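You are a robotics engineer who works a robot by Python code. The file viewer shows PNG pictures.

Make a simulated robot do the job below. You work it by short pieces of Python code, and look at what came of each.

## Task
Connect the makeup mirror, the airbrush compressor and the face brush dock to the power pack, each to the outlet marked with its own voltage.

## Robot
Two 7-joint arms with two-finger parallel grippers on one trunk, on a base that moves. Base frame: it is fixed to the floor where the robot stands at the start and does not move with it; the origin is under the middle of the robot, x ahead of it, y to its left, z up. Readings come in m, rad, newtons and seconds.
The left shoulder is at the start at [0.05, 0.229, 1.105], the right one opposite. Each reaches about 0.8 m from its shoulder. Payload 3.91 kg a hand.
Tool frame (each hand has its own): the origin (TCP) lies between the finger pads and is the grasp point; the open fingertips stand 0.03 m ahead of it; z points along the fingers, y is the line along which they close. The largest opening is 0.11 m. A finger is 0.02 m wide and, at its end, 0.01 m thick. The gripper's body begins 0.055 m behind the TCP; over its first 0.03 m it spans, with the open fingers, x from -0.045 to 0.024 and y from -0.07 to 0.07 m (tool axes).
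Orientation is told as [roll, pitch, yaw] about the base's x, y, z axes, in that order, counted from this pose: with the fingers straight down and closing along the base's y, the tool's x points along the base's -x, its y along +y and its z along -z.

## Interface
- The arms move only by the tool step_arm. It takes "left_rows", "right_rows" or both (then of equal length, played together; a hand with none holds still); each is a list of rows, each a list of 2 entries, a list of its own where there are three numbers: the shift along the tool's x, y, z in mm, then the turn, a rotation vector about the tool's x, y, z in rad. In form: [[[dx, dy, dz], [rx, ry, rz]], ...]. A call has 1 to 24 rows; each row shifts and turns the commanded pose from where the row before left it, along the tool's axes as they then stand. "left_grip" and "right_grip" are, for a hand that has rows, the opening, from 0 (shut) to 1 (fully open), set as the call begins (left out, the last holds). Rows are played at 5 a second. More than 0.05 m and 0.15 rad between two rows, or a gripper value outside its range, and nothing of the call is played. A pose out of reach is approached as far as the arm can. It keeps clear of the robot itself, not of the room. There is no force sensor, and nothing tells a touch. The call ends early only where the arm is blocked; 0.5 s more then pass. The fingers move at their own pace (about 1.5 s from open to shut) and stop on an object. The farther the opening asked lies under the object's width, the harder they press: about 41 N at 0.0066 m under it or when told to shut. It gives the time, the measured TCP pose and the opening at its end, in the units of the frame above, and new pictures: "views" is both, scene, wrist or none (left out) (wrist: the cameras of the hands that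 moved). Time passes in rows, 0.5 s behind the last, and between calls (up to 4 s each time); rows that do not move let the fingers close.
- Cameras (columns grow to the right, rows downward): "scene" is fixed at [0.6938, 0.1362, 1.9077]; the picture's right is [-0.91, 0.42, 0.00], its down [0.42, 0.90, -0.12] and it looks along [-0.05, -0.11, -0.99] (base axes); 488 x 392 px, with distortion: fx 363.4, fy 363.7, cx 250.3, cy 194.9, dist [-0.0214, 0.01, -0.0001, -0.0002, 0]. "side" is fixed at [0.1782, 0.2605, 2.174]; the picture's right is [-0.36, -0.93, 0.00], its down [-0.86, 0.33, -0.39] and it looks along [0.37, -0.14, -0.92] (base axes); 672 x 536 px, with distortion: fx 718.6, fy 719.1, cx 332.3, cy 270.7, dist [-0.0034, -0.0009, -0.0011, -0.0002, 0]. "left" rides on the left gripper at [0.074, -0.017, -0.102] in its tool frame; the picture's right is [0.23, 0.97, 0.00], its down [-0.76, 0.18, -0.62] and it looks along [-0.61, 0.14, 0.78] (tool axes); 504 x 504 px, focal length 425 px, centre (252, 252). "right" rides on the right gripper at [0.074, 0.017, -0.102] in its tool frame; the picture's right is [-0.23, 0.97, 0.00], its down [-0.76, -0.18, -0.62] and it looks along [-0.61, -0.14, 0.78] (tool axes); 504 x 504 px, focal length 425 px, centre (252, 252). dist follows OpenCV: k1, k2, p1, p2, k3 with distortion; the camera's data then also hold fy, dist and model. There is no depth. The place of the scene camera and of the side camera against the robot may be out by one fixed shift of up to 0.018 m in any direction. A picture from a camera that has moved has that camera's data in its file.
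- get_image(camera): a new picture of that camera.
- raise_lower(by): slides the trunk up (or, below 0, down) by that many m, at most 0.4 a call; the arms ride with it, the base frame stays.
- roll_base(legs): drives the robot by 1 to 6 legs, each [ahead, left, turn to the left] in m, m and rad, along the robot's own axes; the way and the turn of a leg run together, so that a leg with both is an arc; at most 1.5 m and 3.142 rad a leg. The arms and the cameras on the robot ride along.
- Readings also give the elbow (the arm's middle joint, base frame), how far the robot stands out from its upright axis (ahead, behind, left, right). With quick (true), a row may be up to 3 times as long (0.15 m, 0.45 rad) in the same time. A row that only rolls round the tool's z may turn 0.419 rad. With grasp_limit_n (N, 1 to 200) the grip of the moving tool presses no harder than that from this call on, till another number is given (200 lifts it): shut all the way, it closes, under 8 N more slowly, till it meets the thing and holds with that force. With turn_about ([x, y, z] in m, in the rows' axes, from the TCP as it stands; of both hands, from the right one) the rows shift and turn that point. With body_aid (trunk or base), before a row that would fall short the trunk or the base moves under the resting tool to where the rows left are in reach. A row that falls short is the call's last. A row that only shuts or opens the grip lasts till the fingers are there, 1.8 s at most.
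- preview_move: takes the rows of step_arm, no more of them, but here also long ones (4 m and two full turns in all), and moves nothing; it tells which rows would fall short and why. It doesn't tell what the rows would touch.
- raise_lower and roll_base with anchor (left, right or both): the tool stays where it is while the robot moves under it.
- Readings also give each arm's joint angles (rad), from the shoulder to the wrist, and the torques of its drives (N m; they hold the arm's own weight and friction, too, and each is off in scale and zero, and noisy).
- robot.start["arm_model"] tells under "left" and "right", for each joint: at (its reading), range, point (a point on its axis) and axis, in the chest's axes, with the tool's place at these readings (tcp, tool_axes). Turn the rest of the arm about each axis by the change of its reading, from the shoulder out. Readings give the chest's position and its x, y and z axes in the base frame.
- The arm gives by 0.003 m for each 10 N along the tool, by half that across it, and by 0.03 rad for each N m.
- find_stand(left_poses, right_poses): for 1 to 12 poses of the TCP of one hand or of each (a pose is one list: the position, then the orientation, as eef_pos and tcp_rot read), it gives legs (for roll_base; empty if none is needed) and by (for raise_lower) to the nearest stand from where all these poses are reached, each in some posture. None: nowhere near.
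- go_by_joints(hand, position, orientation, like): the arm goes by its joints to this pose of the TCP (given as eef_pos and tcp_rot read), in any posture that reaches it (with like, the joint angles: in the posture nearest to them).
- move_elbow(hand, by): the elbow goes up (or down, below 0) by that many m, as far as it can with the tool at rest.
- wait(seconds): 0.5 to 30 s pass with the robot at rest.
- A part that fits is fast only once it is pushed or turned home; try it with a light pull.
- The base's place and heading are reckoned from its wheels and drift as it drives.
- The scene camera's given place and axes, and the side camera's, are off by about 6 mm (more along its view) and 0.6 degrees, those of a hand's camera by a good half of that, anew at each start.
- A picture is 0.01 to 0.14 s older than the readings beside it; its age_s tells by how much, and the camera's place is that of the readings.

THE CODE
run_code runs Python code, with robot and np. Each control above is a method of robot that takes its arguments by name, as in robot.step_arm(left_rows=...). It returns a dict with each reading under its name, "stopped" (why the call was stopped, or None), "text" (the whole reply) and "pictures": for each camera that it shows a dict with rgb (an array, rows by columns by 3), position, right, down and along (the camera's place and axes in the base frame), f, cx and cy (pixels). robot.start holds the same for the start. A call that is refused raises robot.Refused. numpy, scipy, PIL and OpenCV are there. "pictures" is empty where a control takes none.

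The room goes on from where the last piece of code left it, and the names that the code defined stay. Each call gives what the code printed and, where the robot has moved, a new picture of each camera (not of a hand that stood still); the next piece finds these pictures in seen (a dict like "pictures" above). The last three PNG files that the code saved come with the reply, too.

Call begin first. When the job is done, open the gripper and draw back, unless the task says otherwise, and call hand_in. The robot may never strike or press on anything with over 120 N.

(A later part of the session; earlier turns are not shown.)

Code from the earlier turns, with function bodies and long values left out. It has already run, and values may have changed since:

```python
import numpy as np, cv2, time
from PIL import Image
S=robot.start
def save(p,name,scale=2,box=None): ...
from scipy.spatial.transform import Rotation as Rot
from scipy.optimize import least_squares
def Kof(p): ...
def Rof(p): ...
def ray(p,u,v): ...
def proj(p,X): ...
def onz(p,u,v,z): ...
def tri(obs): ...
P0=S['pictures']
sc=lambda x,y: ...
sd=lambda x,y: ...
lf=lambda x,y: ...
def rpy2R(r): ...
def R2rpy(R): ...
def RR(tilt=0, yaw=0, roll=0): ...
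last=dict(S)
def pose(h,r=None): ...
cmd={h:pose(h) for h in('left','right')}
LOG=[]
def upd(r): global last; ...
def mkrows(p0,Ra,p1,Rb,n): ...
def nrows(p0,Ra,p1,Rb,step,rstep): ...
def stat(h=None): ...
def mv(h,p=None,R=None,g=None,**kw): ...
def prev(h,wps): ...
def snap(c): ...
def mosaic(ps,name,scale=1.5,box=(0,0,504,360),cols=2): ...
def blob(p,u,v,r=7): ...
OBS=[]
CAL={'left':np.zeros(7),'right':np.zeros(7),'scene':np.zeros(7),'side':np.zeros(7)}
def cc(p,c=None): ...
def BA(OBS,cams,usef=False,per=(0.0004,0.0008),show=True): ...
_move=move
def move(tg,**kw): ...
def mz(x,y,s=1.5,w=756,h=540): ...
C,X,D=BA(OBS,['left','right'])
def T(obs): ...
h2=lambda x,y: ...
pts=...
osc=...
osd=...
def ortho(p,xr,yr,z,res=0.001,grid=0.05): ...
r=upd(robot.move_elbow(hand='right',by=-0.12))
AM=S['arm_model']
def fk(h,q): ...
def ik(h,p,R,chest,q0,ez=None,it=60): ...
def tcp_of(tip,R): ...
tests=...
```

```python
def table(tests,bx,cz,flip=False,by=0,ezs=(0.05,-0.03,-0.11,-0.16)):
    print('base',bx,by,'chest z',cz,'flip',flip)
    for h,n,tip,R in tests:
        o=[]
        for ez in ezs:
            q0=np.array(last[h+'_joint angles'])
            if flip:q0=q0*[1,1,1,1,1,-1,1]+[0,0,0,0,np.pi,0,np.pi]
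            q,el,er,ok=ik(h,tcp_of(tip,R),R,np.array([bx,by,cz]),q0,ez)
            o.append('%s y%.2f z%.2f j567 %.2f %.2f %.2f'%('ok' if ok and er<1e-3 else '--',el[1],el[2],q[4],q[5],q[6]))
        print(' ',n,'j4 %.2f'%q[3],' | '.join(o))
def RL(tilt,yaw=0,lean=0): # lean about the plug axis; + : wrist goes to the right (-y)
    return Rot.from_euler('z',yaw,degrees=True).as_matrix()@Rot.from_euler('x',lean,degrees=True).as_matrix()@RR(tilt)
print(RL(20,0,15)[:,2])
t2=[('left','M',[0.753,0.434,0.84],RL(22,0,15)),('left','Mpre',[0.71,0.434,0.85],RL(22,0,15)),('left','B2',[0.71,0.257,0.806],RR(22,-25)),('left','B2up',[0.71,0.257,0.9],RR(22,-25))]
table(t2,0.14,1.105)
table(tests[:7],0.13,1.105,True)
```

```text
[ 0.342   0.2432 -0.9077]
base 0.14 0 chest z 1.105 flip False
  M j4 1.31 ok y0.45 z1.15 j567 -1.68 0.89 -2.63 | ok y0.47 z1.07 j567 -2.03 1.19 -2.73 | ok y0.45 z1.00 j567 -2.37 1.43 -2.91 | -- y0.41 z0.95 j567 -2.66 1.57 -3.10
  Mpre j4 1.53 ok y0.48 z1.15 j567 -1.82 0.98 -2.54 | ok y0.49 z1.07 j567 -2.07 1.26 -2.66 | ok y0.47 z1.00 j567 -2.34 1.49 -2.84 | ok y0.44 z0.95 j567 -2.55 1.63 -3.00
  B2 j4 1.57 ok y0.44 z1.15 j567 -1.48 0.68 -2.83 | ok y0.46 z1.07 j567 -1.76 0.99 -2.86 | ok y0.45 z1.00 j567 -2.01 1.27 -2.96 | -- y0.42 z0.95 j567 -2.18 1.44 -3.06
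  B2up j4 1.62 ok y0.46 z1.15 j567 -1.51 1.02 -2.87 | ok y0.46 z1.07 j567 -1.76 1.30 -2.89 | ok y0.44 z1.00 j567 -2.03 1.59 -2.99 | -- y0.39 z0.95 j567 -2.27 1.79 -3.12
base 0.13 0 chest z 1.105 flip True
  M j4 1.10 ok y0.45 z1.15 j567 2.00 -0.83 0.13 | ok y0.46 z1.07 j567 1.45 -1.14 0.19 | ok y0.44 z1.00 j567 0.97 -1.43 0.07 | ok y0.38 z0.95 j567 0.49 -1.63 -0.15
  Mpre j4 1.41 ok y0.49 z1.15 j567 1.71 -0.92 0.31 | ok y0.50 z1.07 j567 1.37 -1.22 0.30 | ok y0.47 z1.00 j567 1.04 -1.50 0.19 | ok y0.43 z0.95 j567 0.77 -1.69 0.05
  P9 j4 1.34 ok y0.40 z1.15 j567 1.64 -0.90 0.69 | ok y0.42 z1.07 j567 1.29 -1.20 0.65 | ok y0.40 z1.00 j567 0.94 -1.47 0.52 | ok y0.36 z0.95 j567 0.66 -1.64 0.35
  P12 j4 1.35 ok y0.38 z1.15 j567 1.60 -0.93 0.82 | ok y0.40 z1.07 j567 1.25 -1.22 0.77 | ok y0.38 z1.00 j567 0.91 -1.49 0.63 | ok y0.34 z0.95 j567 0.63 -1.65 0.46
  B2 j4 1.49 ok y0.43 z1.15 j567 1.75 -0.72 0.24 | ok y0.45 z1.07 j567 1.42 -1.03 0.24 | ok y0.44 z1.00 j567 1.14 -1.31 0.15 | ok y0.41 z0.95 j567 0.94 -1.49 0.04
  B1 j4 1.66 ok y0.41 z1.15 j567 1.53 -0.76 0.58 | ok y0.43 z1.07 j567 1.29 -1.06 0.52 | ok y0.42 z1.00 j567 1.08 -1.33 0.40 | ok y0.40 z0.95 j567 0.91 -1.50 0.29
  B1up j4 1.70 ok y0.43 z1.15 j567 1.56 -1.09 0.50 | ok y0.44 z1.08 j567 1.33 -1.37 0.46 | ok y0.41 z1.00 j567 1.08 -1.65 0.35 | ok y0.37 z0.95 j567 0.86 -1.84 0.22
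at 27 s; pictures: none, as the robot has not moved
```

```python
def gj(h,q=None,p=None,R=None,like=None):
    ch=np.array(last['chest position'])
    if q is not None:
        t,R,_,_=fk(h,q);p=t+ch;like=q
    r=upd(robot.go_by_joints(hand=h,position=list(map(float,p)),orientation=list(map(float,R2rpy(R))),like=list(map(float,like))))
    cmd[h]=(np.array(p),R);stat(h);print(r['stopped'],r['stands out'],r['chest position'])
    return r
ch=np.array(last['chest position'])
qn,el,_,_=ik('left',[0.55,0.17,1.06],RR(25,0),ch,last['left_joint angles'],0.03)
qa=qn.copy();qa[5]=0.45
qb=qa*[1,1,1,1,1,-1,1]+[0,0,0,0,np.pi,0,np.pi];qc=qn*[1,1,1,1,1,-1,1]+[0,0,0,0,np.pi,0,np.pi]
print(qn,el)
for s in np.linspace(0,1,5):print(fk('left',qa+(qb-qa)*s)[0]+ch)
gj('left',qn);gj('left',qa);gj('left',qb);gj('left',qc)
```

```text
[ 1.6658  0.6525 -1.2891  1.6526 -1.8345  1.659  -2.1914] [0.3067 0.4022 1.1327]
[0.5918 0.0254 1.2149]
[0.552  0.0003 1.2555]
[0.5624 0.016  1.2938]
[0.5962 0.0351 1.2762]
[0.5918 0.0254 1.2148]
left [0.5514 0.1704 1.06  ] [  0.06 -25.27  -0.06] open 0.1099 err mm [1.4 0.4 0. ] elbow [0.3072 0.4009 1.13  ] q [ 1.62  0.65 -1.26  1.67 -1.87  1.66 -2.19]
None [0.572, 0.295, 0.472, 0.449] [-0.0002, -0.0001, 1.1129]
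left [0.592  0.0248 1.2251] [-80.56 -55.18  32.49] open 0.1099 err mm [ 0.8 -0.2  0. ] elbow [0.3066 0.4006 1.1394] q [ 1.64  0.65 -1.25  1.65 -1.84  0.48 -2.2 ]
None [0.654, 0.295, 0.47, 0.449] [0.0011, -0.0002, 1.1124]
left [0.5911 0.026  1.2246] [-80.62 -55.41  32.43] open 0.1099 err mm [-1.4  1.1  0.1] elbow [0.2729 0.3994 1.2408] q [ 2.12  0.64 -1.92  1.65  1.31 -0.09  1.29]
None [0.655, 0.295, 0.469, 0.449] [0.0009, -0.0002, 1.1124]
left [0.5502 0.1703 1.0676] [  0.   -24.98  -0.17] open 0.1099 err mm [-0.4  0.9 -2. ] elbow [0.3081 0.4031 1.1419] q [ 1.66  0.65 -1.28  1.66  1.3  -1.66  0.95]
None [0.572, 0.295, 0.471, 0.449] [0.0001, 0.0002, 1.1154]
at 38 s; pictures: scene, left, side
```

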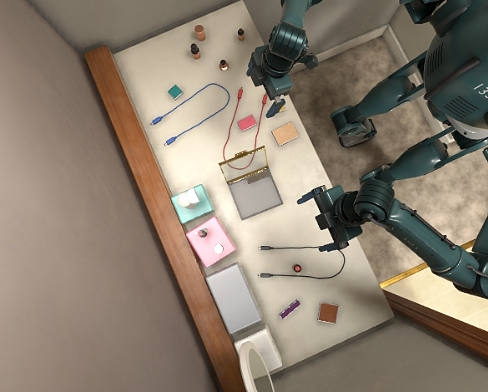

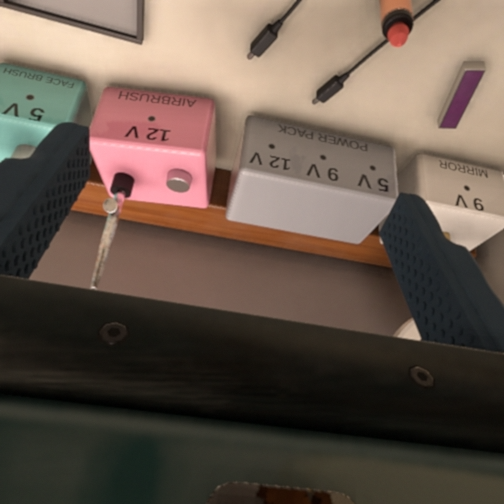

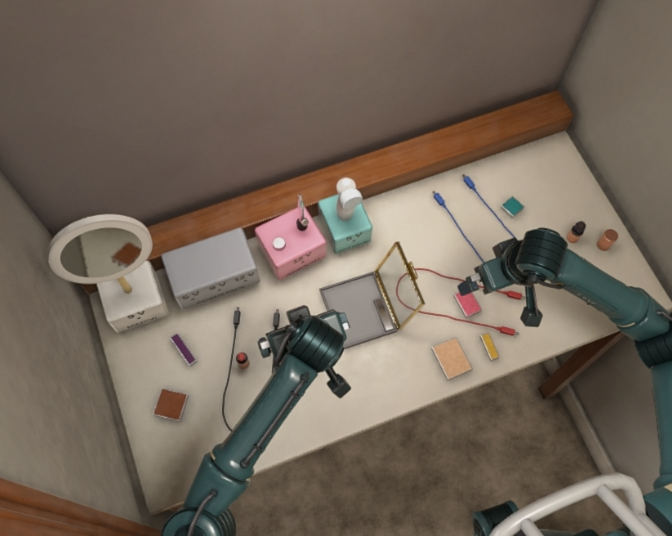

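```python
r=upd(robot.roll_base(legs=[[0.15,-0.06,0]]));print(r['text'])
cmd={h:pose(h) for h in cmd}
```

```text
time_s: 39.9
left_eef_pos: [0.6972, 0.1101, 1.0702]
left_tcp_rot: [0.0, -0.438, -0.003]
left_opening: 0.1099
left_joint angles: [1.656, 0.653, -1.286, 1.656, 1.299, -1.655, 0.948]
left_joint torques: [12.67, 0.29, 6.4, 0.42, -0.34, 0.18, -0.06]
left_elbow: [0.4562, 0.3439, 1.1428]
right_eef_pos: [0.6768, -0.2397, 1.0499]
right_tcp_rot: [0.003, -0.262, -0.006]
right_opening: 0.11
right_joint angles: [1.354, 0.539, -0.867, 1.623, -1.993, 1.997, -2.292]
right_joint torques: [12.52, 0.93, 4.4, 0.45, -0.13, -0.16, -0.03]
right_elbow: [0.4664, -0.4339, 1.0711]
trunk travel left (down, up): [-0.335, 0.168]
robot x, y, heading: [0.1464, -0.0578, 0.002]
stands out: [0.573, 0.295, 0.471, 0.449]
chest position: [0.1471, -0.0593, 1.1145]
chest axes: [[1.0, -0.0001, -0.0002], [0.0001, 1.0, 0.0001], [0.0002, -0.0001, 1.0]]
at 40 s; pictures: scene, right, left, side
```

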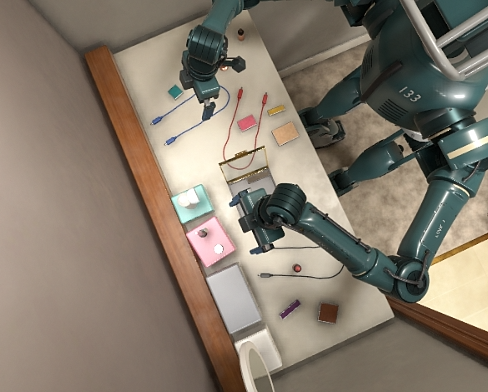

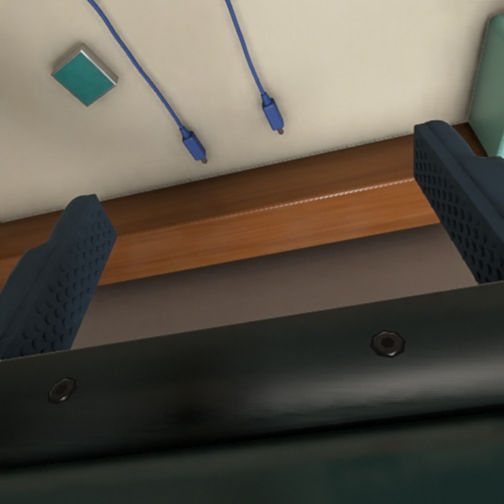

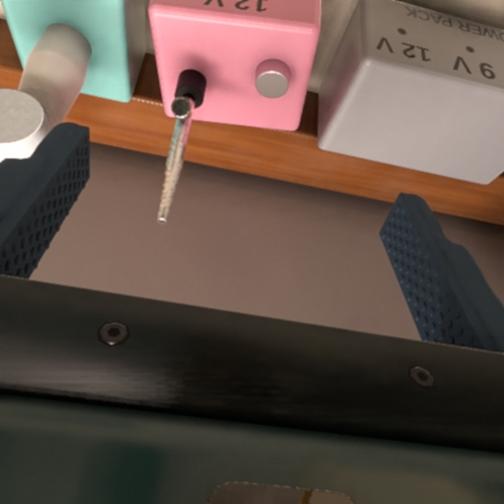

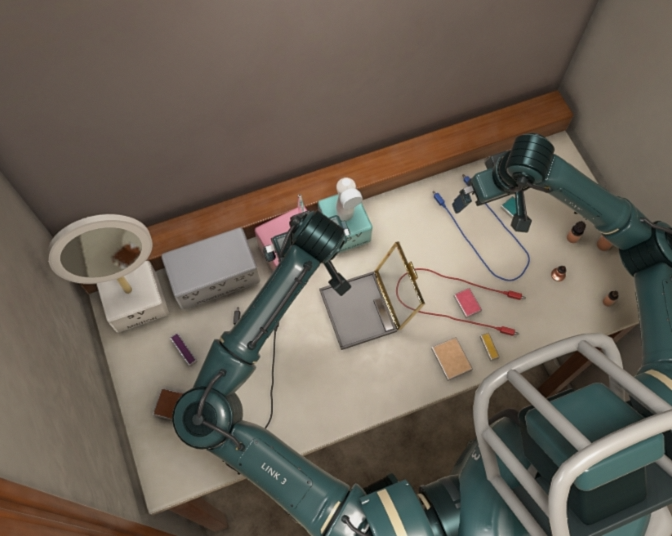

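```python
def brief():
    print('  out L y %.3f R y %.3f'%(last['robot x, y, heading'][1]+last['stands out'][2],last['robot x, y, heading'][1]-last['stands out'][3]))
def move(tg,verbose=True,**kw):
    r=_move(tg,verbose=verbose,**kw)
    for h in tg:
        p,R=pose(h)
        if np.linalg.norm(p-cmd[h][0])>0.003 or Rot.from_matrix(R.T@cmd[h][1]).magnitude()>0.015:
            print('!! off target',h,((p-cmd[h][0])*1000).round(1),np.degrees(Rot.from_matrix(R.T@cmd[h][1]).magnitude()).round(2))
    ex=[l for l in r['text'].split('\n') if not l.startswith(('time_s','left_','right_','trunk travel','robot x','stands out','chest ','left joints','right joints'))]
    if ex: print(ex)
    y=last['robot x, y, heading'][1];L=y+r['stands out'][2];Rr=y-r['stands out'][3]
    if verbose or L>0.5 or Rr<-0.56: print('   out y %.3f %.3f chest z %.3f'%(L,Rr,r['chest position'][2]))
    return r
ims=[]
mv('left',[0.66,0.20,1.0],RR(22,0))
for pp,R in [([0.66,0.22,0.92],RR(22,-25)),([0.69,0.27,0.90],RR(22,0)),([0.68,0.33,0.91],RR(25,20)),([0.70,0.39,0.91],RR(22,0))]:
    mv('left',pp,R);ims.append(snap('left'))
print([p['id'] for p in ims]);mosaic(ims,'a.png')
```

```text
left [0.6603 0.1991 0.9991] [ -0.17 -22.12  -0.17] open 0.1099 err mm [ 0.3 -0.9 -0.9] elbow [0.3919 0.4128 1.1015] q [ 1.51  0.96 -1.28  1.85  1.32 -1.56  0.85]
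   out y 0.483 -0.506 chest z 1.107
left [0.6611 0.2207 0.9206] [ -0.06 -21.94 -25.21] open 0.1099 err mm [1.1 0.7 0.6] elbow [0.3592 0.4374 1.0795] q [ 1.34  1.08 -1.32  1.81  1.37 -1.27  0.29]
   out y 0.501 -0.507 chest z 1.109
left [0.6896 0.2713 0.9005] [  0.   -21.89   0.11] open 0.1099 err mm [-0.4  1.3  0.5] elbow [0.362  0.4295 1.0659] q [ 1.3   1.04 -1.32  1.69  1.21 -1.29  0.65]
   out y 0.496 -0.507 chest z 1.109
left [0.6805 0.33   0.9118] [ -0.11 -25.21  19.88] open 0.1099 err mm [0.5 0.  1.8] elbow [0.3385 0.4427 1.0749] q [ 1.29  1.14 -1.29  1.72  1.11 -1.33  0.93]
   out y 0.510 -0.507 chest z 1.109
left [0.7003 0.391  0.912 ] [  0.   -22.35  -0.17] open 0.1099 err mm [0.3 1.  2. ] elbow [0.3358 0.4468 1.0796] q [ 1.35  1.17 -1.33  1.44  1.38 -1.22  0.27]
   out y 0.508 -0.506 chest z 1.105
[18, 19, 20, 21]
at 47 s; pictures: scene, left, side, a.png
```

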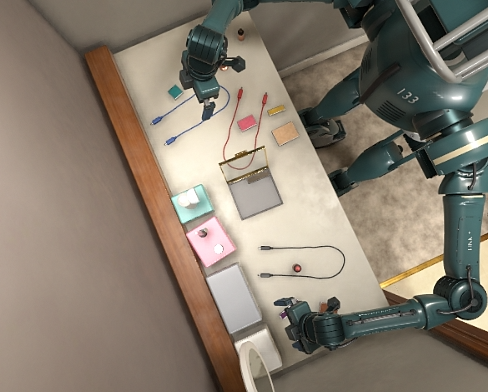

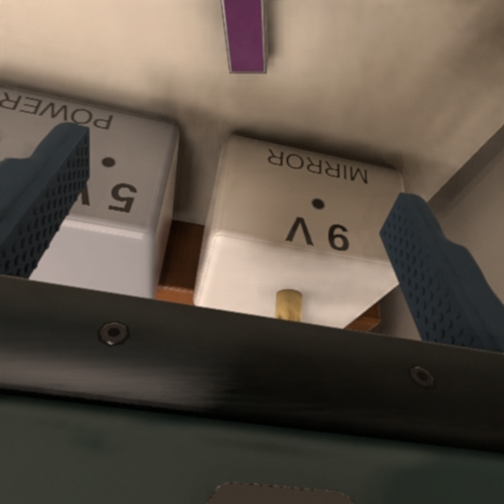

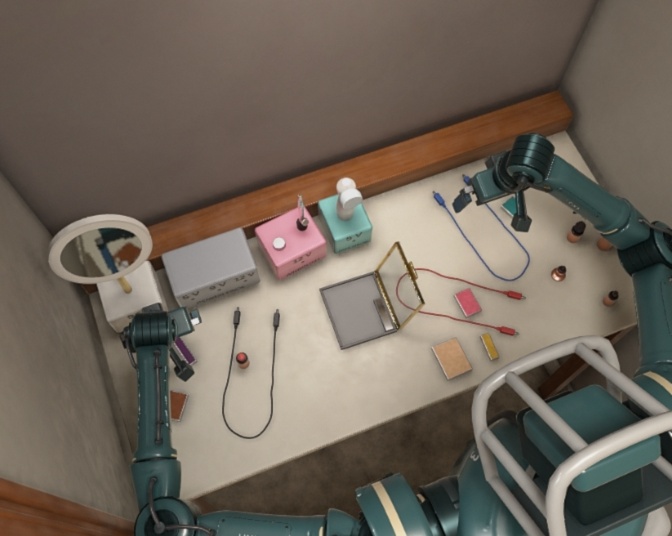

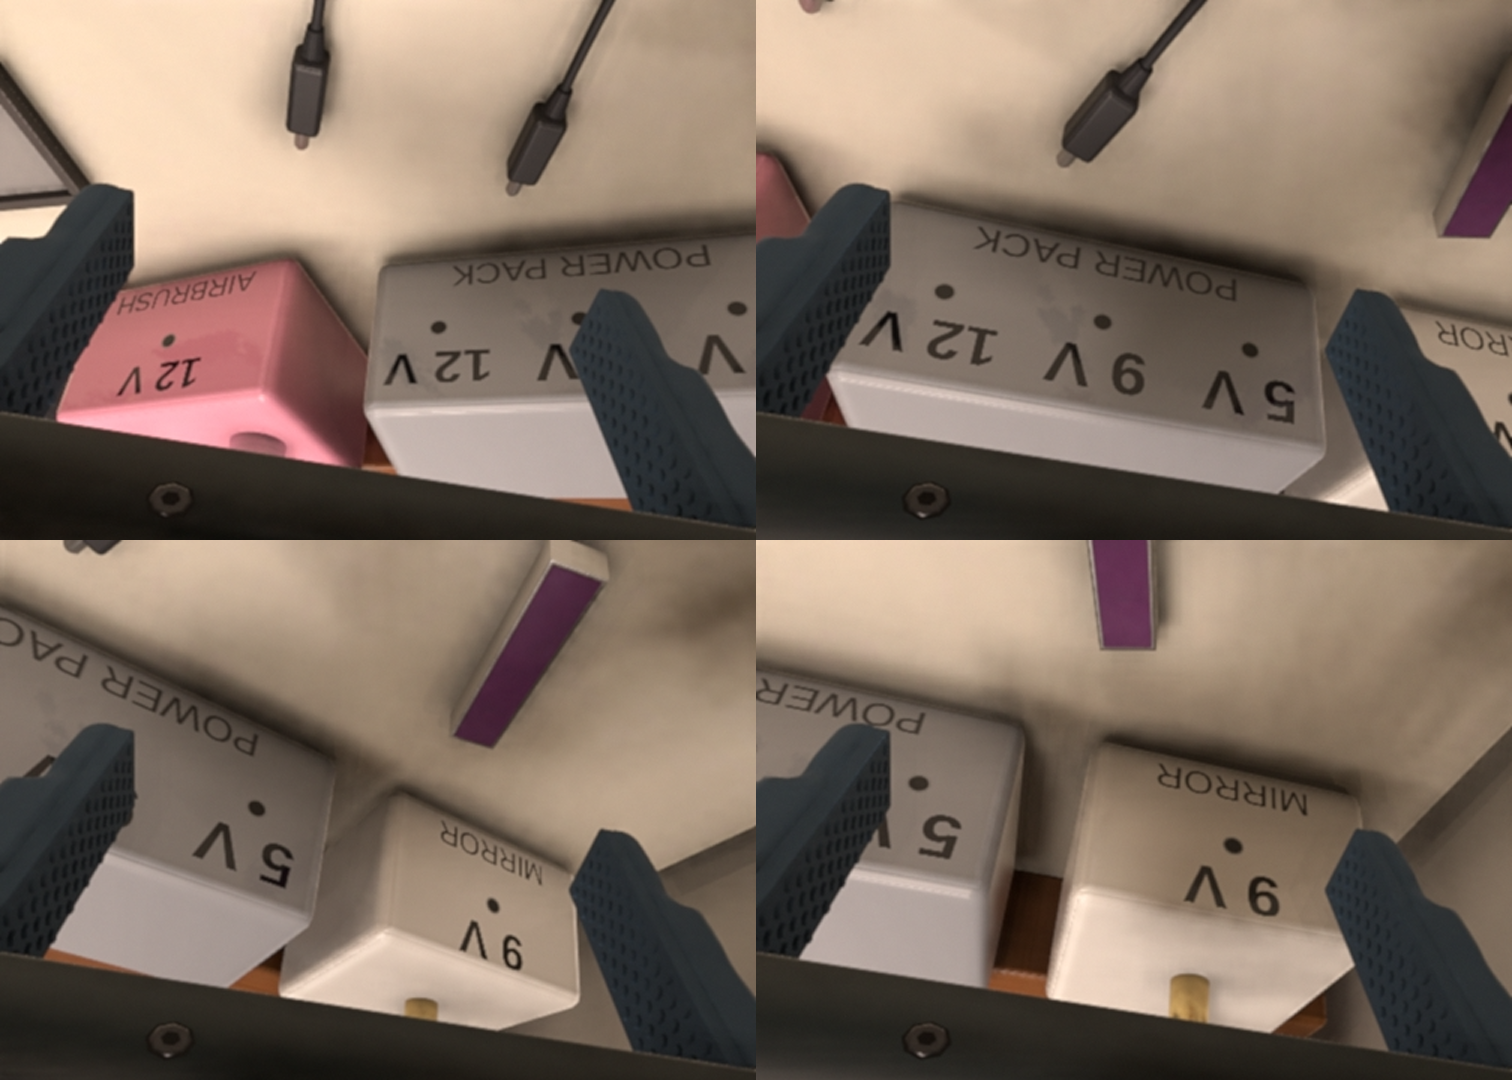

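```python
r=upd(robot.move_elbow(hand='left',by=-0.08));stat('left');brief()
G3={18:dict(A=(168,340),P12=(438,327),P5=(737,308)),19:dict(P12=(944,291),P9=(1102,322),P5=(1250,350)),20:dict(P5=(256,808),M=(492,905)),21:dict(P5=(918,783),M=(1233,846))}
for i,d in G3.items():
    for n,xy in d.items():
        U,V,a=blob(LOG[i],*mz(*xy),10);OBS.append((i,n,U,V))
EP=lambda i:0 if i<18 else 1
SH={0:np.zeros(3),1:np.zeros(3)};CUR=1
def shift(p,s):
    Rz=Rot.from_euler('z',s[2]).as_matrix();c=np.array([0.75,0.2,0]);q=dict(p)
    q['position']=Rz@(p['position']-c)+c+[s[0],s[1],0]
    for k in('right','down','along'):q[k]=Rz@p[k]
    return q
def V(i): return shift(cc(LOG[i]),SH[EP(i)])
def BA(OBS,cams,eps,per=(0.0004,0.0008),show=True):
    names=sorted({n for _,n,_,_ in OBS});ids=sorted({i for i,_,_,_ in OBS})
    X0=np.array([tri([(V(i),u,v) for i,m,u,v in OBS if m==n])[0] for n in names])
    nc=len(cams)*6;ne=3*len(eps);nx=len(names)*3
    def unpack(x):
        return {c:np.r_[x[6*k:6*k+6],0] for k,c in enumerate(cams)},{**SH,**{e:x[nc+3*k:nc+3*k+3] for k,e in enumerate(eps)}},x[nc+ne:nc+ne+nx].reshape(-1,3),x[nc+ne+nx:].reshape(-1,6)
    def res(x):
        C,E,X,D=unpack(x);r=[]
        W={i:shift(cc(LOG[i],C.get(LOG[i]['cam'],CAL[LOG[i]['cam']])+np.r_[D[k],0]),E[EP(i)]) for k,i in enumerate(ids)}
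        for i,n,u,v in OBS:
            q=W[i];c=Rof(q)@(X[names.index(n)]-q['position']);r+=[(c[0]/c[2]*q['f']+q['cx']-u)/.3,(c[1]/c[2]*q['f']+q['cy']-v)/.3]
        for c in cams: r+=list(C[c][:3]/0.003)+list(C[c][3:6]/0.006)
        for e in eps: r+=list(E[e]/0.02)
        return np.r_[r,(D/np.r_[[per[0]]*3,[per[1]]*3]).ravel()]
    x0=np.r_[np.concatenate([CAL[c][:6] for c in cams]+[SH[e] for e in eps]),X0.ravel(),np.zeros(6*len(ids))]
    s=least_squares(res,x0,x_scale=1e-3,loss='soft_l1',f_scale=3)
    C,E,X,D=unpack(s.x);sg=np.sqrt(np.diag(np.linalg.inv(s.jac.T@s.jac)))
    if show:
        print('cost',round(2*s.cost,1),'n',2*len(OBS),'max px',round(np.abs(s.fun[:2*len(OBS)]).max()*.3,2))
        for k,c in enumerate(cams):print(c,(C[c][:6]*1000).round(1),'+-',(sg[6*k:6*k+6]*1000).round(1))
        print({e:(E[e]*1000).round(1) for e in eps})
        for k,n in enumerate(names):print(n,X[k],(sg[nc+ne+3*k:nc+ne+3*k+3]*1000).round(1))
        print('D rms',(np.sqrt((D**2).mean(0))*1000).round(2))
    return C,E,dict(zip(names,X)),dict(zip(ids,D))
C,E,X,D=BA(OBS,['left','right'],[0])
CAL.update(C);SH.update(E)
save(LOG[19],'a.png',8,(180,0,320,130));save(LOG[18],'b.png',5,(170,0,420,140))
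```

```text
left [0.7004 0.3908 0.9116] [ -0.17 -22.23   0.06] open 0.1099 err mm [0.4 0.8 1.6] elbow [0.3421 0.421  0.9979] q [ 0.84  0.98 -0.52  1.44  1.06 -1.5   0.16]
  out L y 0.491 R y -0.507
cost 48.9 n 110 max px 0.23
left [ 1.5  1.2 -5.2  2.6 -1.  -4.1] +- [0.8 1.3 0.6 1.7 1.7 1.5]
right [ 0.1 -0.1 -0.9  0.6  1.4 -0.6] +- [1.4 1.4 0.9 2.6 3.1 1.9]
{0: array([-2.1,  0.8, -0.5])}
A [0.7636 0.0945 0.8402] [0.7 0.7 1.3]
F [ 0.7698 -0.0199  0.8403] [0.9 0.8 1.4]
M [0.7669 0.4358 0.84  ] [1.  0.9 1.4]
P12 [0.7666 0.2159 0.84  ] [0.6 0.7 1.3]
P5 [0.766  0.3256 0.8406] [0.7 0.7 1.3]
P9 [0.7661 0.2708 0.8405] [0.7 0.7 1.3]
D rms [0.25 0.37 0.14 0.54 0.41 0.14]
at 48 s; pictures: scene, side, a.png, b.png
```

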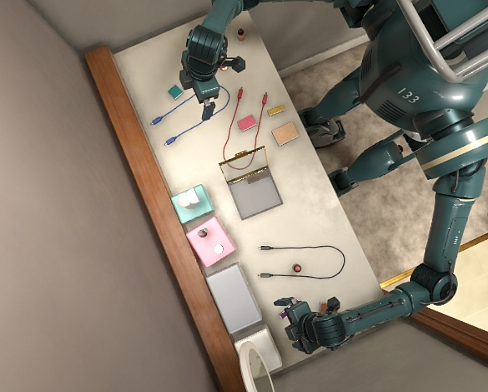

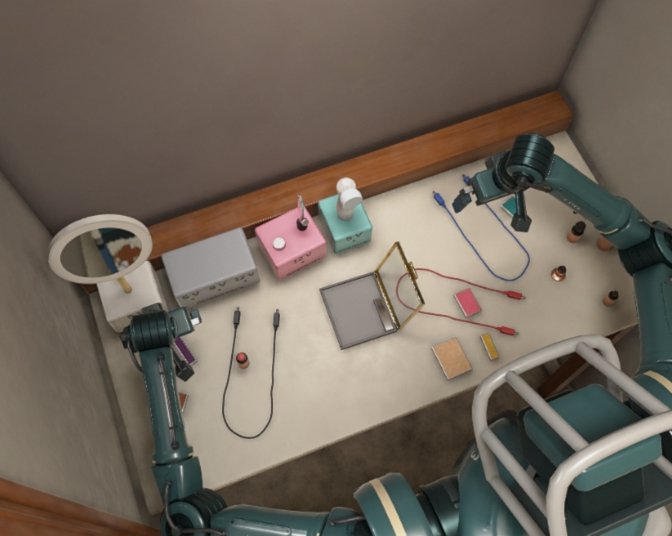

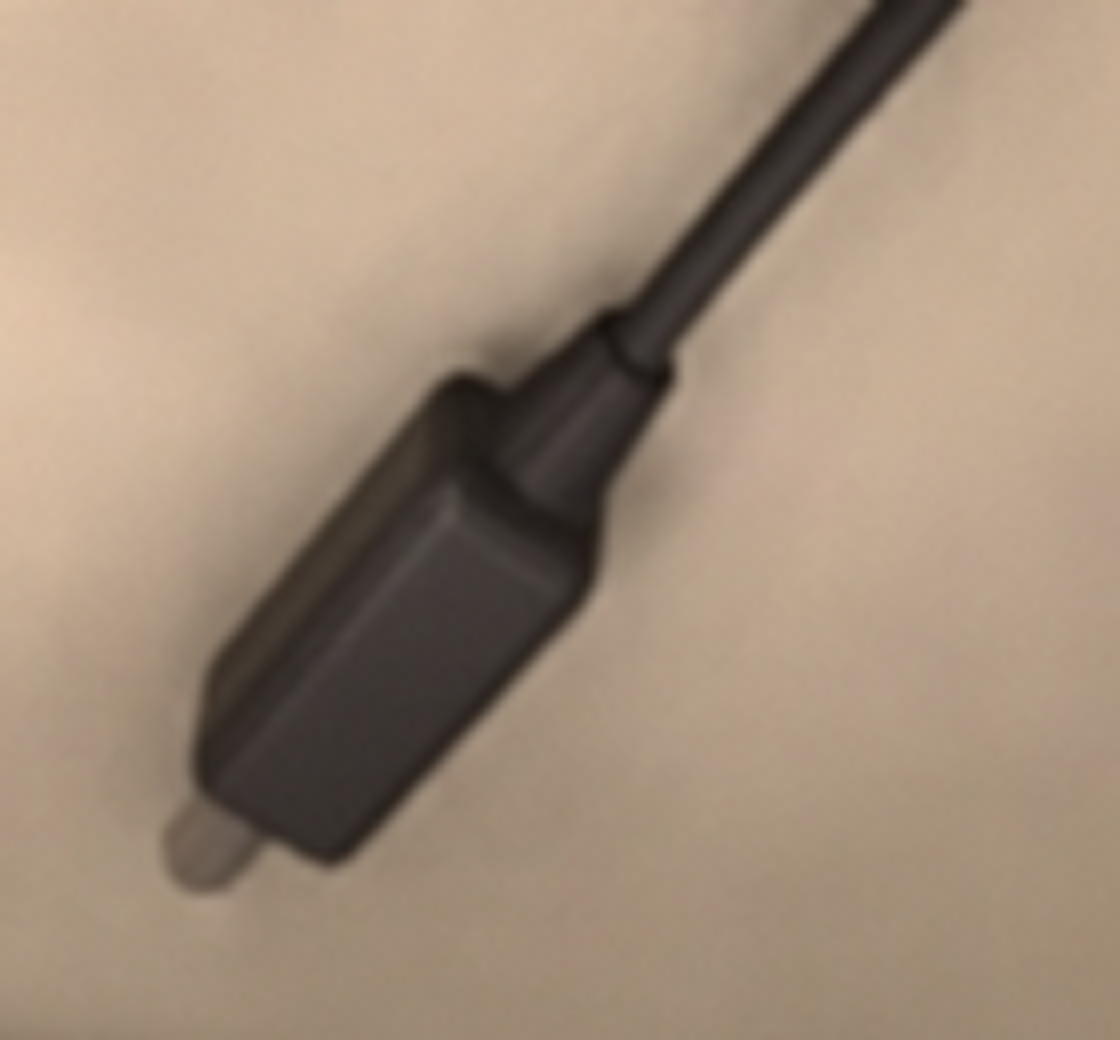

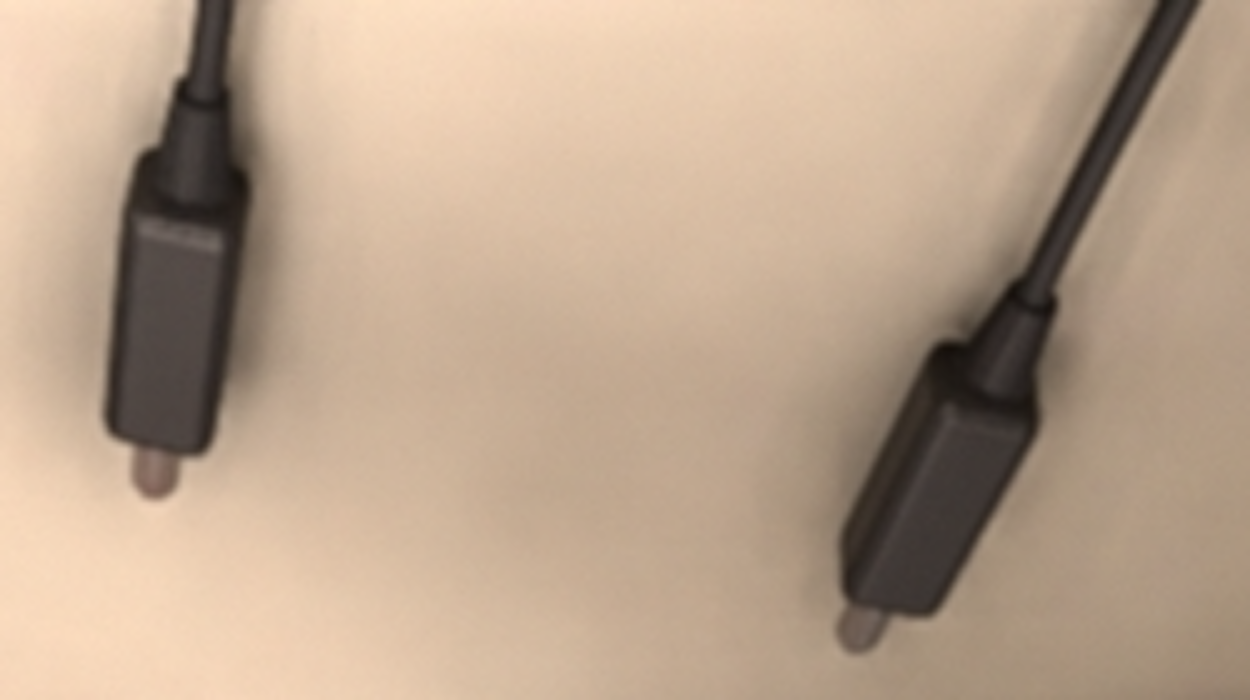

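```python
from scipy.spatial import ConvexHull
from scipy.ndimage import map_coordinates,gaussian_filter
SHP=dict(rb=2.7,Lb=10.,L=26.,w=12.,h=12.,r1=4.6,r2=3.0,Lc=10.)
_th=np.linspace(0,2*np.pi,24,endpoint=False)
_sp=np.array([[np.cos(a)*np.cos(b),np.sin(a)*np.cos(b),np.sin(b)] for a in np.linspace(0,2*np.pi,12,endpoint=False) for b in(-1.05,-.52,0,.52,1.05)]+[[0,0,1],[0,0,-1]])
def ring(x,r): return np.c_[np.full(24,x),r*np.cos(_th),r*np.sin(_th)]
def parts(s):
    rc=1.5;ch=0.7
    b=np.vstack([ring(0,s['rb']-ch),ring(-ch,s['rb']),ring(-s['Lb'],s['rb'])])
    cs=np.array([[x,y,z] for x in(-s['Lb']-rc,-s['Lb']-s['L']+rc) for y in(s['w']/2-rc,rc-s['w']/2) for z in(s['h']/2-rc,rc-s['h']/2)])
    B=(cs[:,None]+rc*_sp[None]).reshape(-1,3)
    x0=-s['Lb']-s['L'];c=np.vstack([ring(x0,s['r1']),ring(x0-s['Lc'],s['r2'])])
    cab=np.vstack([ring(x0-s['Lc'],2.4),ring(x0-s['Lc']-8,2.4)])
    return [k/1000 for k in(b,B,c,cab)]
def pj(q,Xw):
    c=(np.atleast_2d(Xw)-q['position'])@Rof(q).T;return c[:,:2]/c[:,2:]*q['f']+[q['cx'],q['cy']]
def hulls(q,tip,Rp,s): 
    o=[]
    for P in parts(s):
        uv=pj(q,P@Rp.T+tip);H=ConvexHull(uv);o.append((uv[H.vertices],H.equations))
    return o
def sdist(eq,pts): return (pts@eq[:,:2].T+eq[:,2]).max(1)
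def edges(q,H,rng,use=(0,1,2),mask=None):
    im=gaussian_filter(q['rgb'].astype(float),(0.6,0.6,0));out=[]
    for k in use:
        poly,eq=H[k];L=np.r_[0,np.cumsum(np.linalg.norm(np.roll(poly,-1,0)-poly,axis=1))];pc=np.vstack([poly,poly[:1]])
        t=np.arange(0,L[-1],1.0 if k==0 else 2.0);P=np.c_[np.interp(t,L,pc[:,0]),np.interp(t,L,pc[:,1])]
        N=eq[(P@eq[:,:2].T+eq[:,2]).argmax(1),:2];ok=(P>3).all(1)&(P<500).all(1)
        for j in range(len(H)):
            if j!=k: ok&=sdist(H[j][1],P)>1.5
        if mask is not None: ok&=mask(P)
        ss=np.arange(-rng,rng+.01,.25);pts=[]
        for p_,n_ in zip(P[ok],N[ok]):
            xy=p_+ss[:,None]*n_;pr=np.stack([map_coordinates(im[...,c],[xy[:,1],xy[:,0]],order=3,prefilter=False) for c in range(3)],1)
            g=np.linalg.norm(np.gradient(pr,axis=0),axis=1);i=g.argmax()
            if 0<i<len(ss)-1 and g[i]>1.0:
                d=(g[i-1]-g[i+1])/(2*(g[i-1]-2*g[i]+g[i+1])-1e-9);pts.append(p_+(ss[i]+.25*d)*n_)
        out.append((k,np.array(pts).reshape(-1,2)))
    return out
def Rplug(yaw,pitch=0,roll=0): return Rot.from_euler('xyz',[roll,-pitch,yaw],degrees=True).as_matrix()
def fitplug(views,x0,free,shape=None,sfree=(),rngs=(4,3,2,2),prior=None,masks=None,use=(0,1,2),slide=False):
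    # x: tip xyz (mm), yaw,pitch,roll (deg)
    x=np.array(x0,float);s=dict(shape or SHP);free=list(free);off=np.zeros((len(views),2))
    def un(z):
        y=x.copy();y[free]=z[:len(free)];t=dict(s);t.update(zip(sfree,z[len(free):len(free)+len(sfree)]))
        return y,t,(z[len(free)+len(sfree):].reshape(-1,2) if slide else off)
    for rg in rngs:
        Ed=[edges(q,[(a+off[i],np.c_[b[:,:2],b[:,2]-b[:,:2]@off[i]]) for a,b in hulls(q,x[:3]/1000,Rplug(*x[3:]),s)],rg,use,None if masks is None else masks[i]) for i,q in enumerate(views)]
        def res(z):
            y,t,o=un(z);r=[]
            for i,(q,e) in enumerate(zip(views,Ed)):
                H=hulls(q,y[:3]/1000,Rplug(*y[3:]),t)
                r+=[sdist(H[k][1],p-o[i]) for k,p in e if len(p)]
            if slide:r.append(o.ravel()*0.8)
            if prior is not None:r.append(prior(y))
            return np.concatenate(r)
        z=least_squares(res,np.r_[x[free],[s[k] for k in sfree],off.ravel() if slide else []],loss='soft_l1',f_scale=0.4,diff_step=None,x_scale=1.0,max_nfev=15)
        x,s,off=un(z.x)
    return x,s,np.median(np.abs(z.fun)),off
def overlay(q,x,s=None,scale=6,half=50,off=(0,0),extra=()):
    H=hulls(q,np.array(x[:3])/1000,Rplug(*x[3:]),s or SHP);c=(H[1][0].mean(0)+H[0][0].mean(0))/2;o=np.round(c).astype(int)-half
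    M=np.array([[scale,0,-(o[0]-.5)*scale-.5],[0,scale,-(o[1]-.5)*scale-.5]])
    im=cv2.warpAffine(q['rgb'],M,(2*half*scale,)*2,flags=cv2.INTER_CUBIC)
    im=(255*(im/255.)**0.7).astype('u1')
    for poly,_ in H[:3]: cv2.polylines(im,[np.round(((poly+off)@M[:,:2].T+M[:,2])*16).astype('i4')],True,(0,255,0),1,cv2.LINE_AA,4)
    for Xe in extra:
        for uv in pj(q,Xe): cv2.drawMarker(im,tuple(np.round(M@np.r_[uv,1]).astype(int)),(255,255,0),cv2.MARKER_CROSS,7,1)
    return im
def tile(L,name,cols=3):
    L=list(L)
    while len(L)%cols: L.append(L[0]*0)
    Image.fromarray(np.vstack([np.hstack(L[i:i+cols]) for i in range(0,len(L),cols)])).save(name)
vs=[V(i) for i in(18,19,5,6,12,4)]
x2,s2,e,off=fitplug(vs,[731.5,247.5,806,-25,0,0],[0,1,2,3],sfree=list(SHP),slide=True)
print(x2,{k:round(v,2) for k,v in s2.items()},e,off)
tile([overlay(q,x2,s2,5,48,o) for q,o in zip(vs,off)],'a.png')
```

```text
[731.0328 247.2508 805.3769 -24.6763   0.       0.    ] {'rb': np.float64(2.55), 'Lb': np.float64(9.0), 'L': np.float64(26.48), 'w': np.float64(11.23), 'h': np.float64(10.73), 'r1': np.float64(3.81), 'r2': np.float64(0.37), 'Lc': np.float64(25.45)} 0.12201071726883583 [[-0.7737  1.5916]
 [ 0.5161 -0.0191]
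 [ 0.1226  1.6718]
 [-0.4167 -1.4417]
 [-0.277   0.0688]
 [ 0.1745 -1.2648]]
at 48 s; pictures: a.png
```

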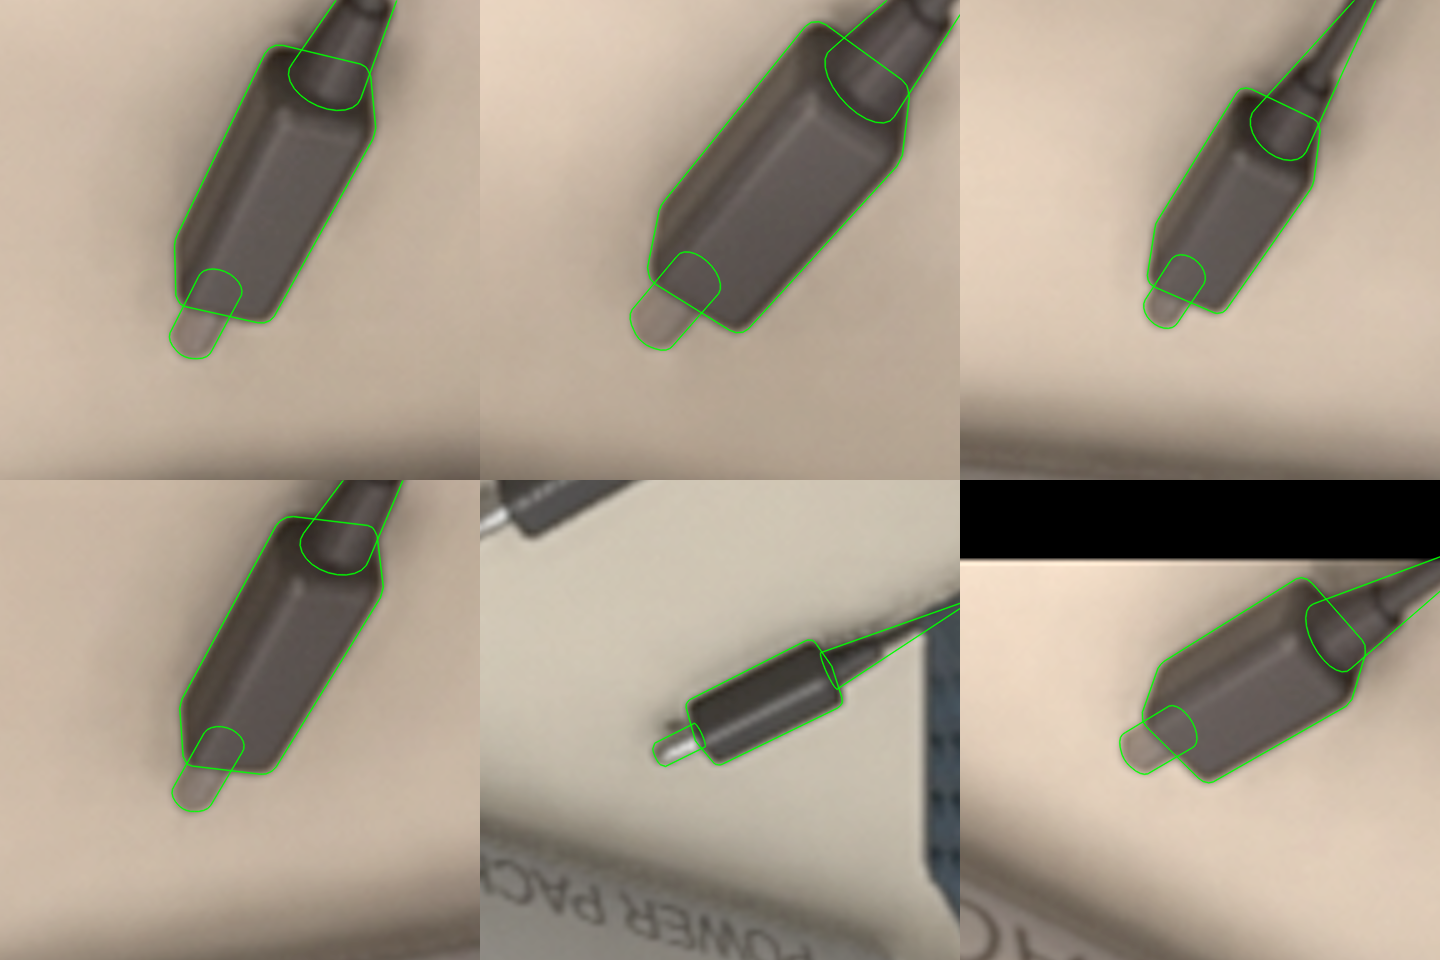

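```python
SHP.update(rb=2.6,Lb=9.,L=26.4,w=11.2,h=10.9,r1=3.9,r2=2.5,Lc=10.)
TILT=18
def grasp_pose(x,tilt=TILT,back=22.5,dz=0,clear=1.5):
    d=Rplug(x[3])[:,0];R=RR(tilt,x[3])
    tip=np.array(x[:3])/1000-d*back/1000;tip[2]=0.8+(clear+10*np.sin(np.radians(tilt)))/1000+dz
    return tcp_of(tip,R),R
# camera-in-tool (mean over the log), after correction
def cam_in_tool(h):
    L=[p for p in LOG if p['cam']==h]
    t=np.mean([p['tcp'][1].T@(cc(p)['position']-p['tcp'][0]) for p in L],0)
    Rm=Rot.from_matrix([p['tcp'][1].T@Rof(cc(p)).T for p in L]).mean().as_matrix()
    return t,Rm
CT={h:cam_in_tool(h) for h in cmd};print(CT)
def toolview(p):
    t,Rm=CT[p['cam']];q=dict(p);q['position']=t;q['right'],q['down'],q['along']=Rm.T;return q
mv('left',[0.69,0.30,0.92],RR(TILT,-15))
pg,Rg=grasp_pose(x2,dz=0.035)
mv('left',pg,Rg,g=0.3);mv('left');p=snap('left')
def drawfingers(p,op,scale=2):
    q=toolview(p);im=cv2.resize(p['rgb'],None,fx=scale,fy=scale,interpolation=cv2.INTER_CUBIC);im=(255*(im/255.)**0.7).astype('u1')
    for s in(-1,1):
        P=np.array([[.01,0,-.01],[.01,0,.03],[-.01,0,.03],[-.01,0,-.01]])+[0,s*op/2,0]
        cv2.polylines(im,[np.round(((pj(q,P)+.5)*scale-.5)*16).astype('i4')],False,(0,255,0),1,cv2.LINE_AA,4)
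    return im
Image.fromarray(drawfingers(LOG[19],0.11,2.5)[200:800]).save('a.png')
Image.fromarray(drawfingers(p,last['left_opening'],4)[300:1400,500:1600]).save('b.png')
```

```text
{'left': (array([ 0.0766, -0.0166, -0.1045]), array([[ 0.2243, -0.7611, -0.6086],
       [ 0.9745,  0.1733,  0.1425],
       [-0.003 , -0.6251,  0.7805]])), 'right': (array([ 0.0743,  0.017 , -0.1019]), array([[-0.2284, -0.7611, -0.607 ],
       [ 0.9736, -0.178 , -0.1432],
       [ 0.001 , -0.6237,  0.7817]]))}
left [0.6919 0.3001 0.9202] [ -0.06 -18.16 -14.84] open 0.1099 err mm [1.9 0.1 0.2] elbow [0.3658 0.403  0.9962] q [ 0.9   0.89 -0.59  1.57  1.09 -1.64  0.12]
   out y 0.476 -0.507 chest z 1.108
left [0.7048 0.2609 0.8669] [ -0.06 -18.05 -24.52] open 0.0336 err mm [ 2.6  0.4 -1.2] elbow [0.3786 0.3842 0.9722] q [ 0.85  0.8  -0.65  1.51  1.06 -1.54 -0.02]
   out y 0.458 -0.507 chest z 1.108
left [0.7049 0.2608 0.8668] [ -0.06 -18.05 -24.52] open 0.0336 err mm [ 2.7  0.3 -1.3] elbow [0.3786 0.3842 0.9722] q [ 0.85  0.8  -0.65  1.51  1.06 -1.54 -0.02]
!! off target left [ 2.7  0.3 -1.3] 0.15
   out y 0.458 -0.507 chest z 1.108
at 51 s; pictures: scene, left, side, a.png, b.png
```

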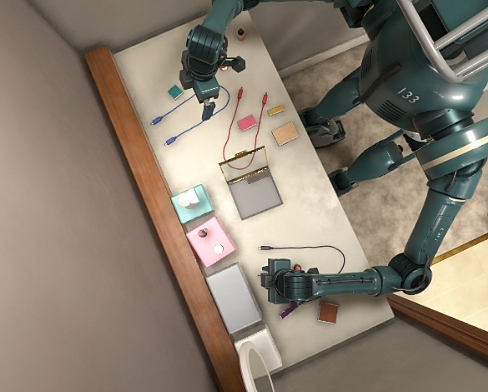

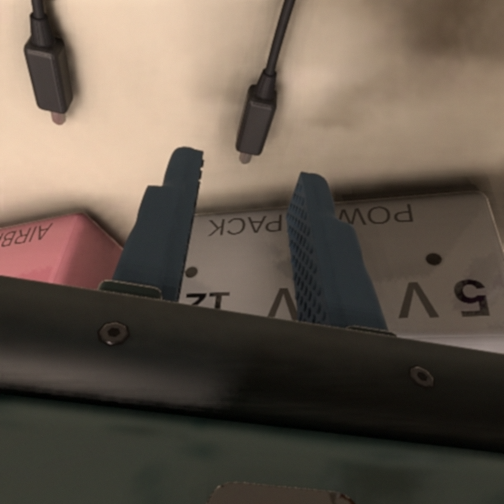

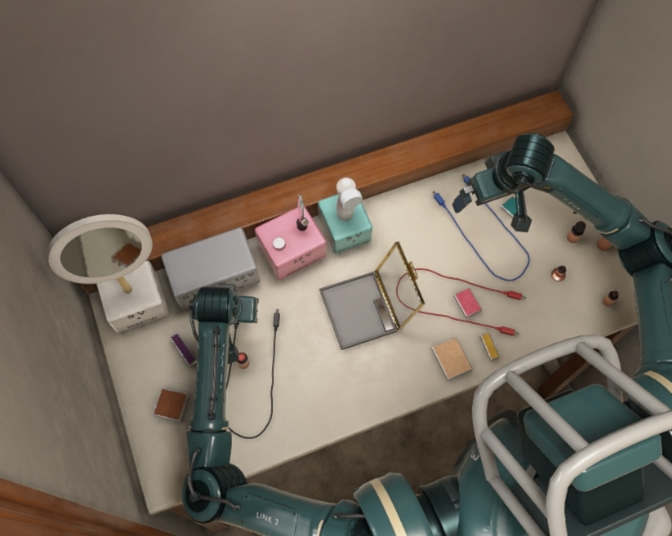

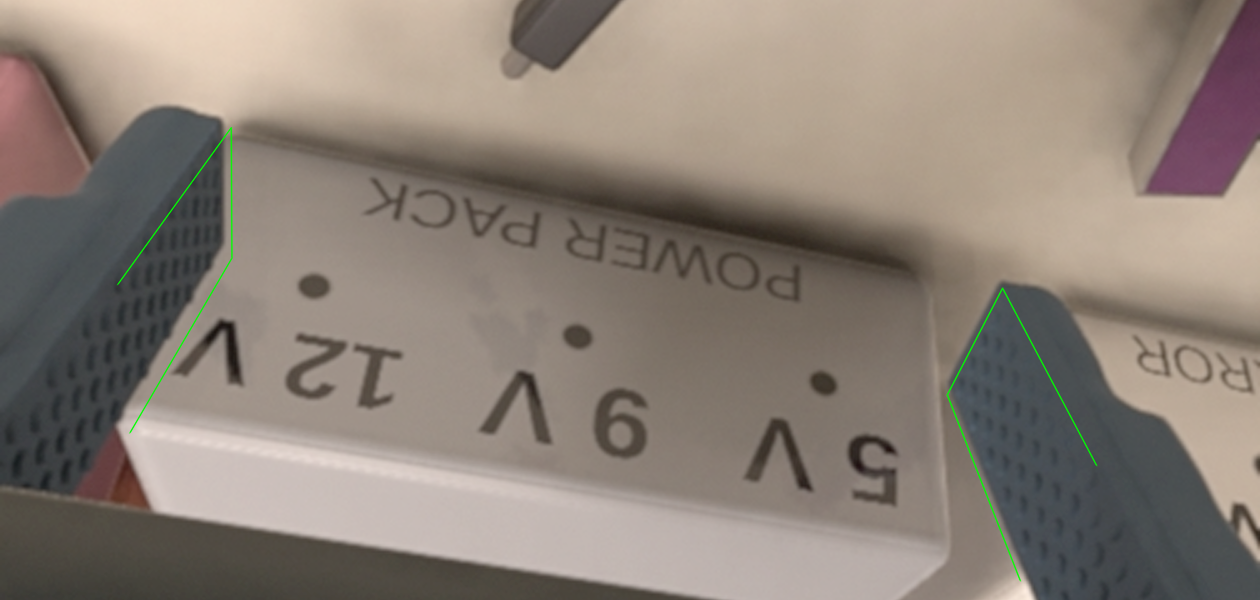

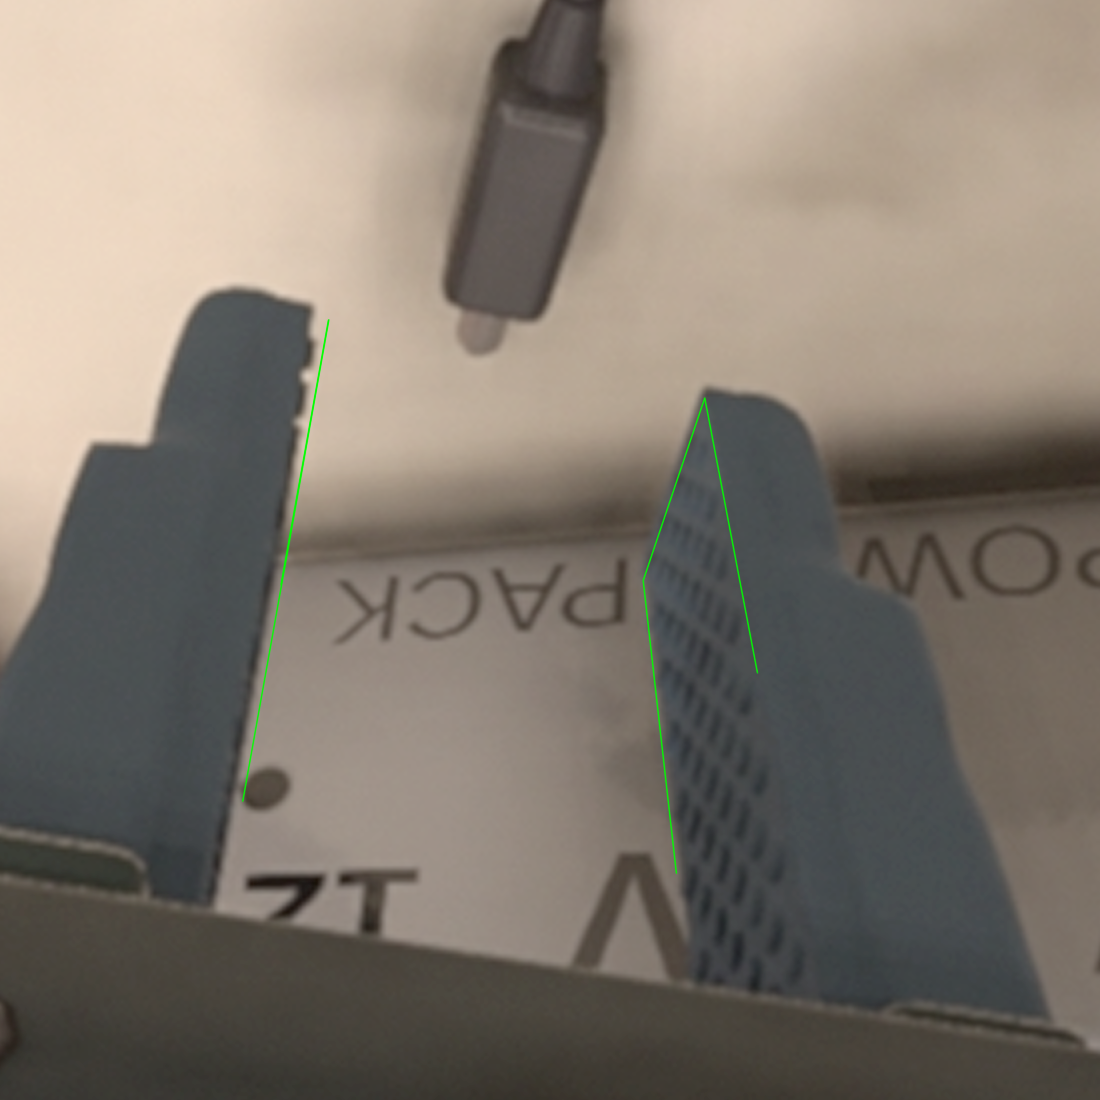

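```python
def toolpose(p):
    q=cc(p);t,Rm=CT[p['cam']];Rt=Rof(q).T@Rm.T;u,_,vt=np.linalg.svd(Rt);Rt=u@vt
    return q['position']-Rt@t,Rt
def sync(h,p=None):
    p=p or snap(h);a,Ra=toolpose(p);b,Rb=p['tcp']
    n=((a+b)/2,Rot.from_matrix([Ra,Rb]).mean().as_matrix())
    print('sync',h,'cam-tcp',((a-b)*1000).round(1),'new-cmd',((n[0]-cmd[h][0])*1000).round(1),np.degrees(Rot.from_matrix(n[1]@cmd[h][1].T).as_rotvec()).round(2))
    cmd[h]=n;return p
def view_at(p,pose_):
    t,Rm=CT[p['cam']];q=dict(p);q['position']=pose_[0]+pose_[1]@t;q['right'],q['down'],q['along']=(pose_[1]@Rm).T;return q
p=sync('left');q=view_at(p,cmd['left'])
xb,_,e,_=fitplug([q],x2,[0,1,3]);print(xb,e)
xb2,_,e,_=fitplug([q],xb,[0,1,2,3]);print(xb2,e)
pg,Rg=grasp_pose(xb,dz=0.008);mv('left',pg,Rg,step=0.01);p=snap('left');q=view_at(p,cmd['left'])
xc,_,e,_=fitplug([q],xb,[0,1,3]);print(xc,e)
print(fitplug([q],xc,[0,1,2,3])[0])
tile([overlay(q,xc,None,5,80)],'a.png',1)
```

```text
sync left cam-tcp [-1.  -0.1  1.1] new-cmd [ 2.3  0.3 -0.8] [-0.06 -0.04  0.22]
[730.139  248.6443 805.3769 -24.7648   0.       0.    ] 0.13761755471358583
[730.8383 248.4232 804.5088 -24.8152   0.       0.    ] 0.13490483491409577
left [0.7011 0.2618 0.8418] [  0.06 -18.16 -24.98] open 0.0336 err mm [-0.2 -0.2  0.7] elbow [0.3692 0.386  0.9654] q [ 0.8   0.8  -0.66  1.51  1.04 -1.48 -0.04]
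   out y 0.458 -0.507 chest z 1.108
[730.1476 248.8079 805.3769 -24.517    0.       0.    ] 0.2237134796341671
[732.2035 248.1891 803.5211 -24.566    0.       0.    ]
at 52 s; pictures: scene, left, side, a.png
```

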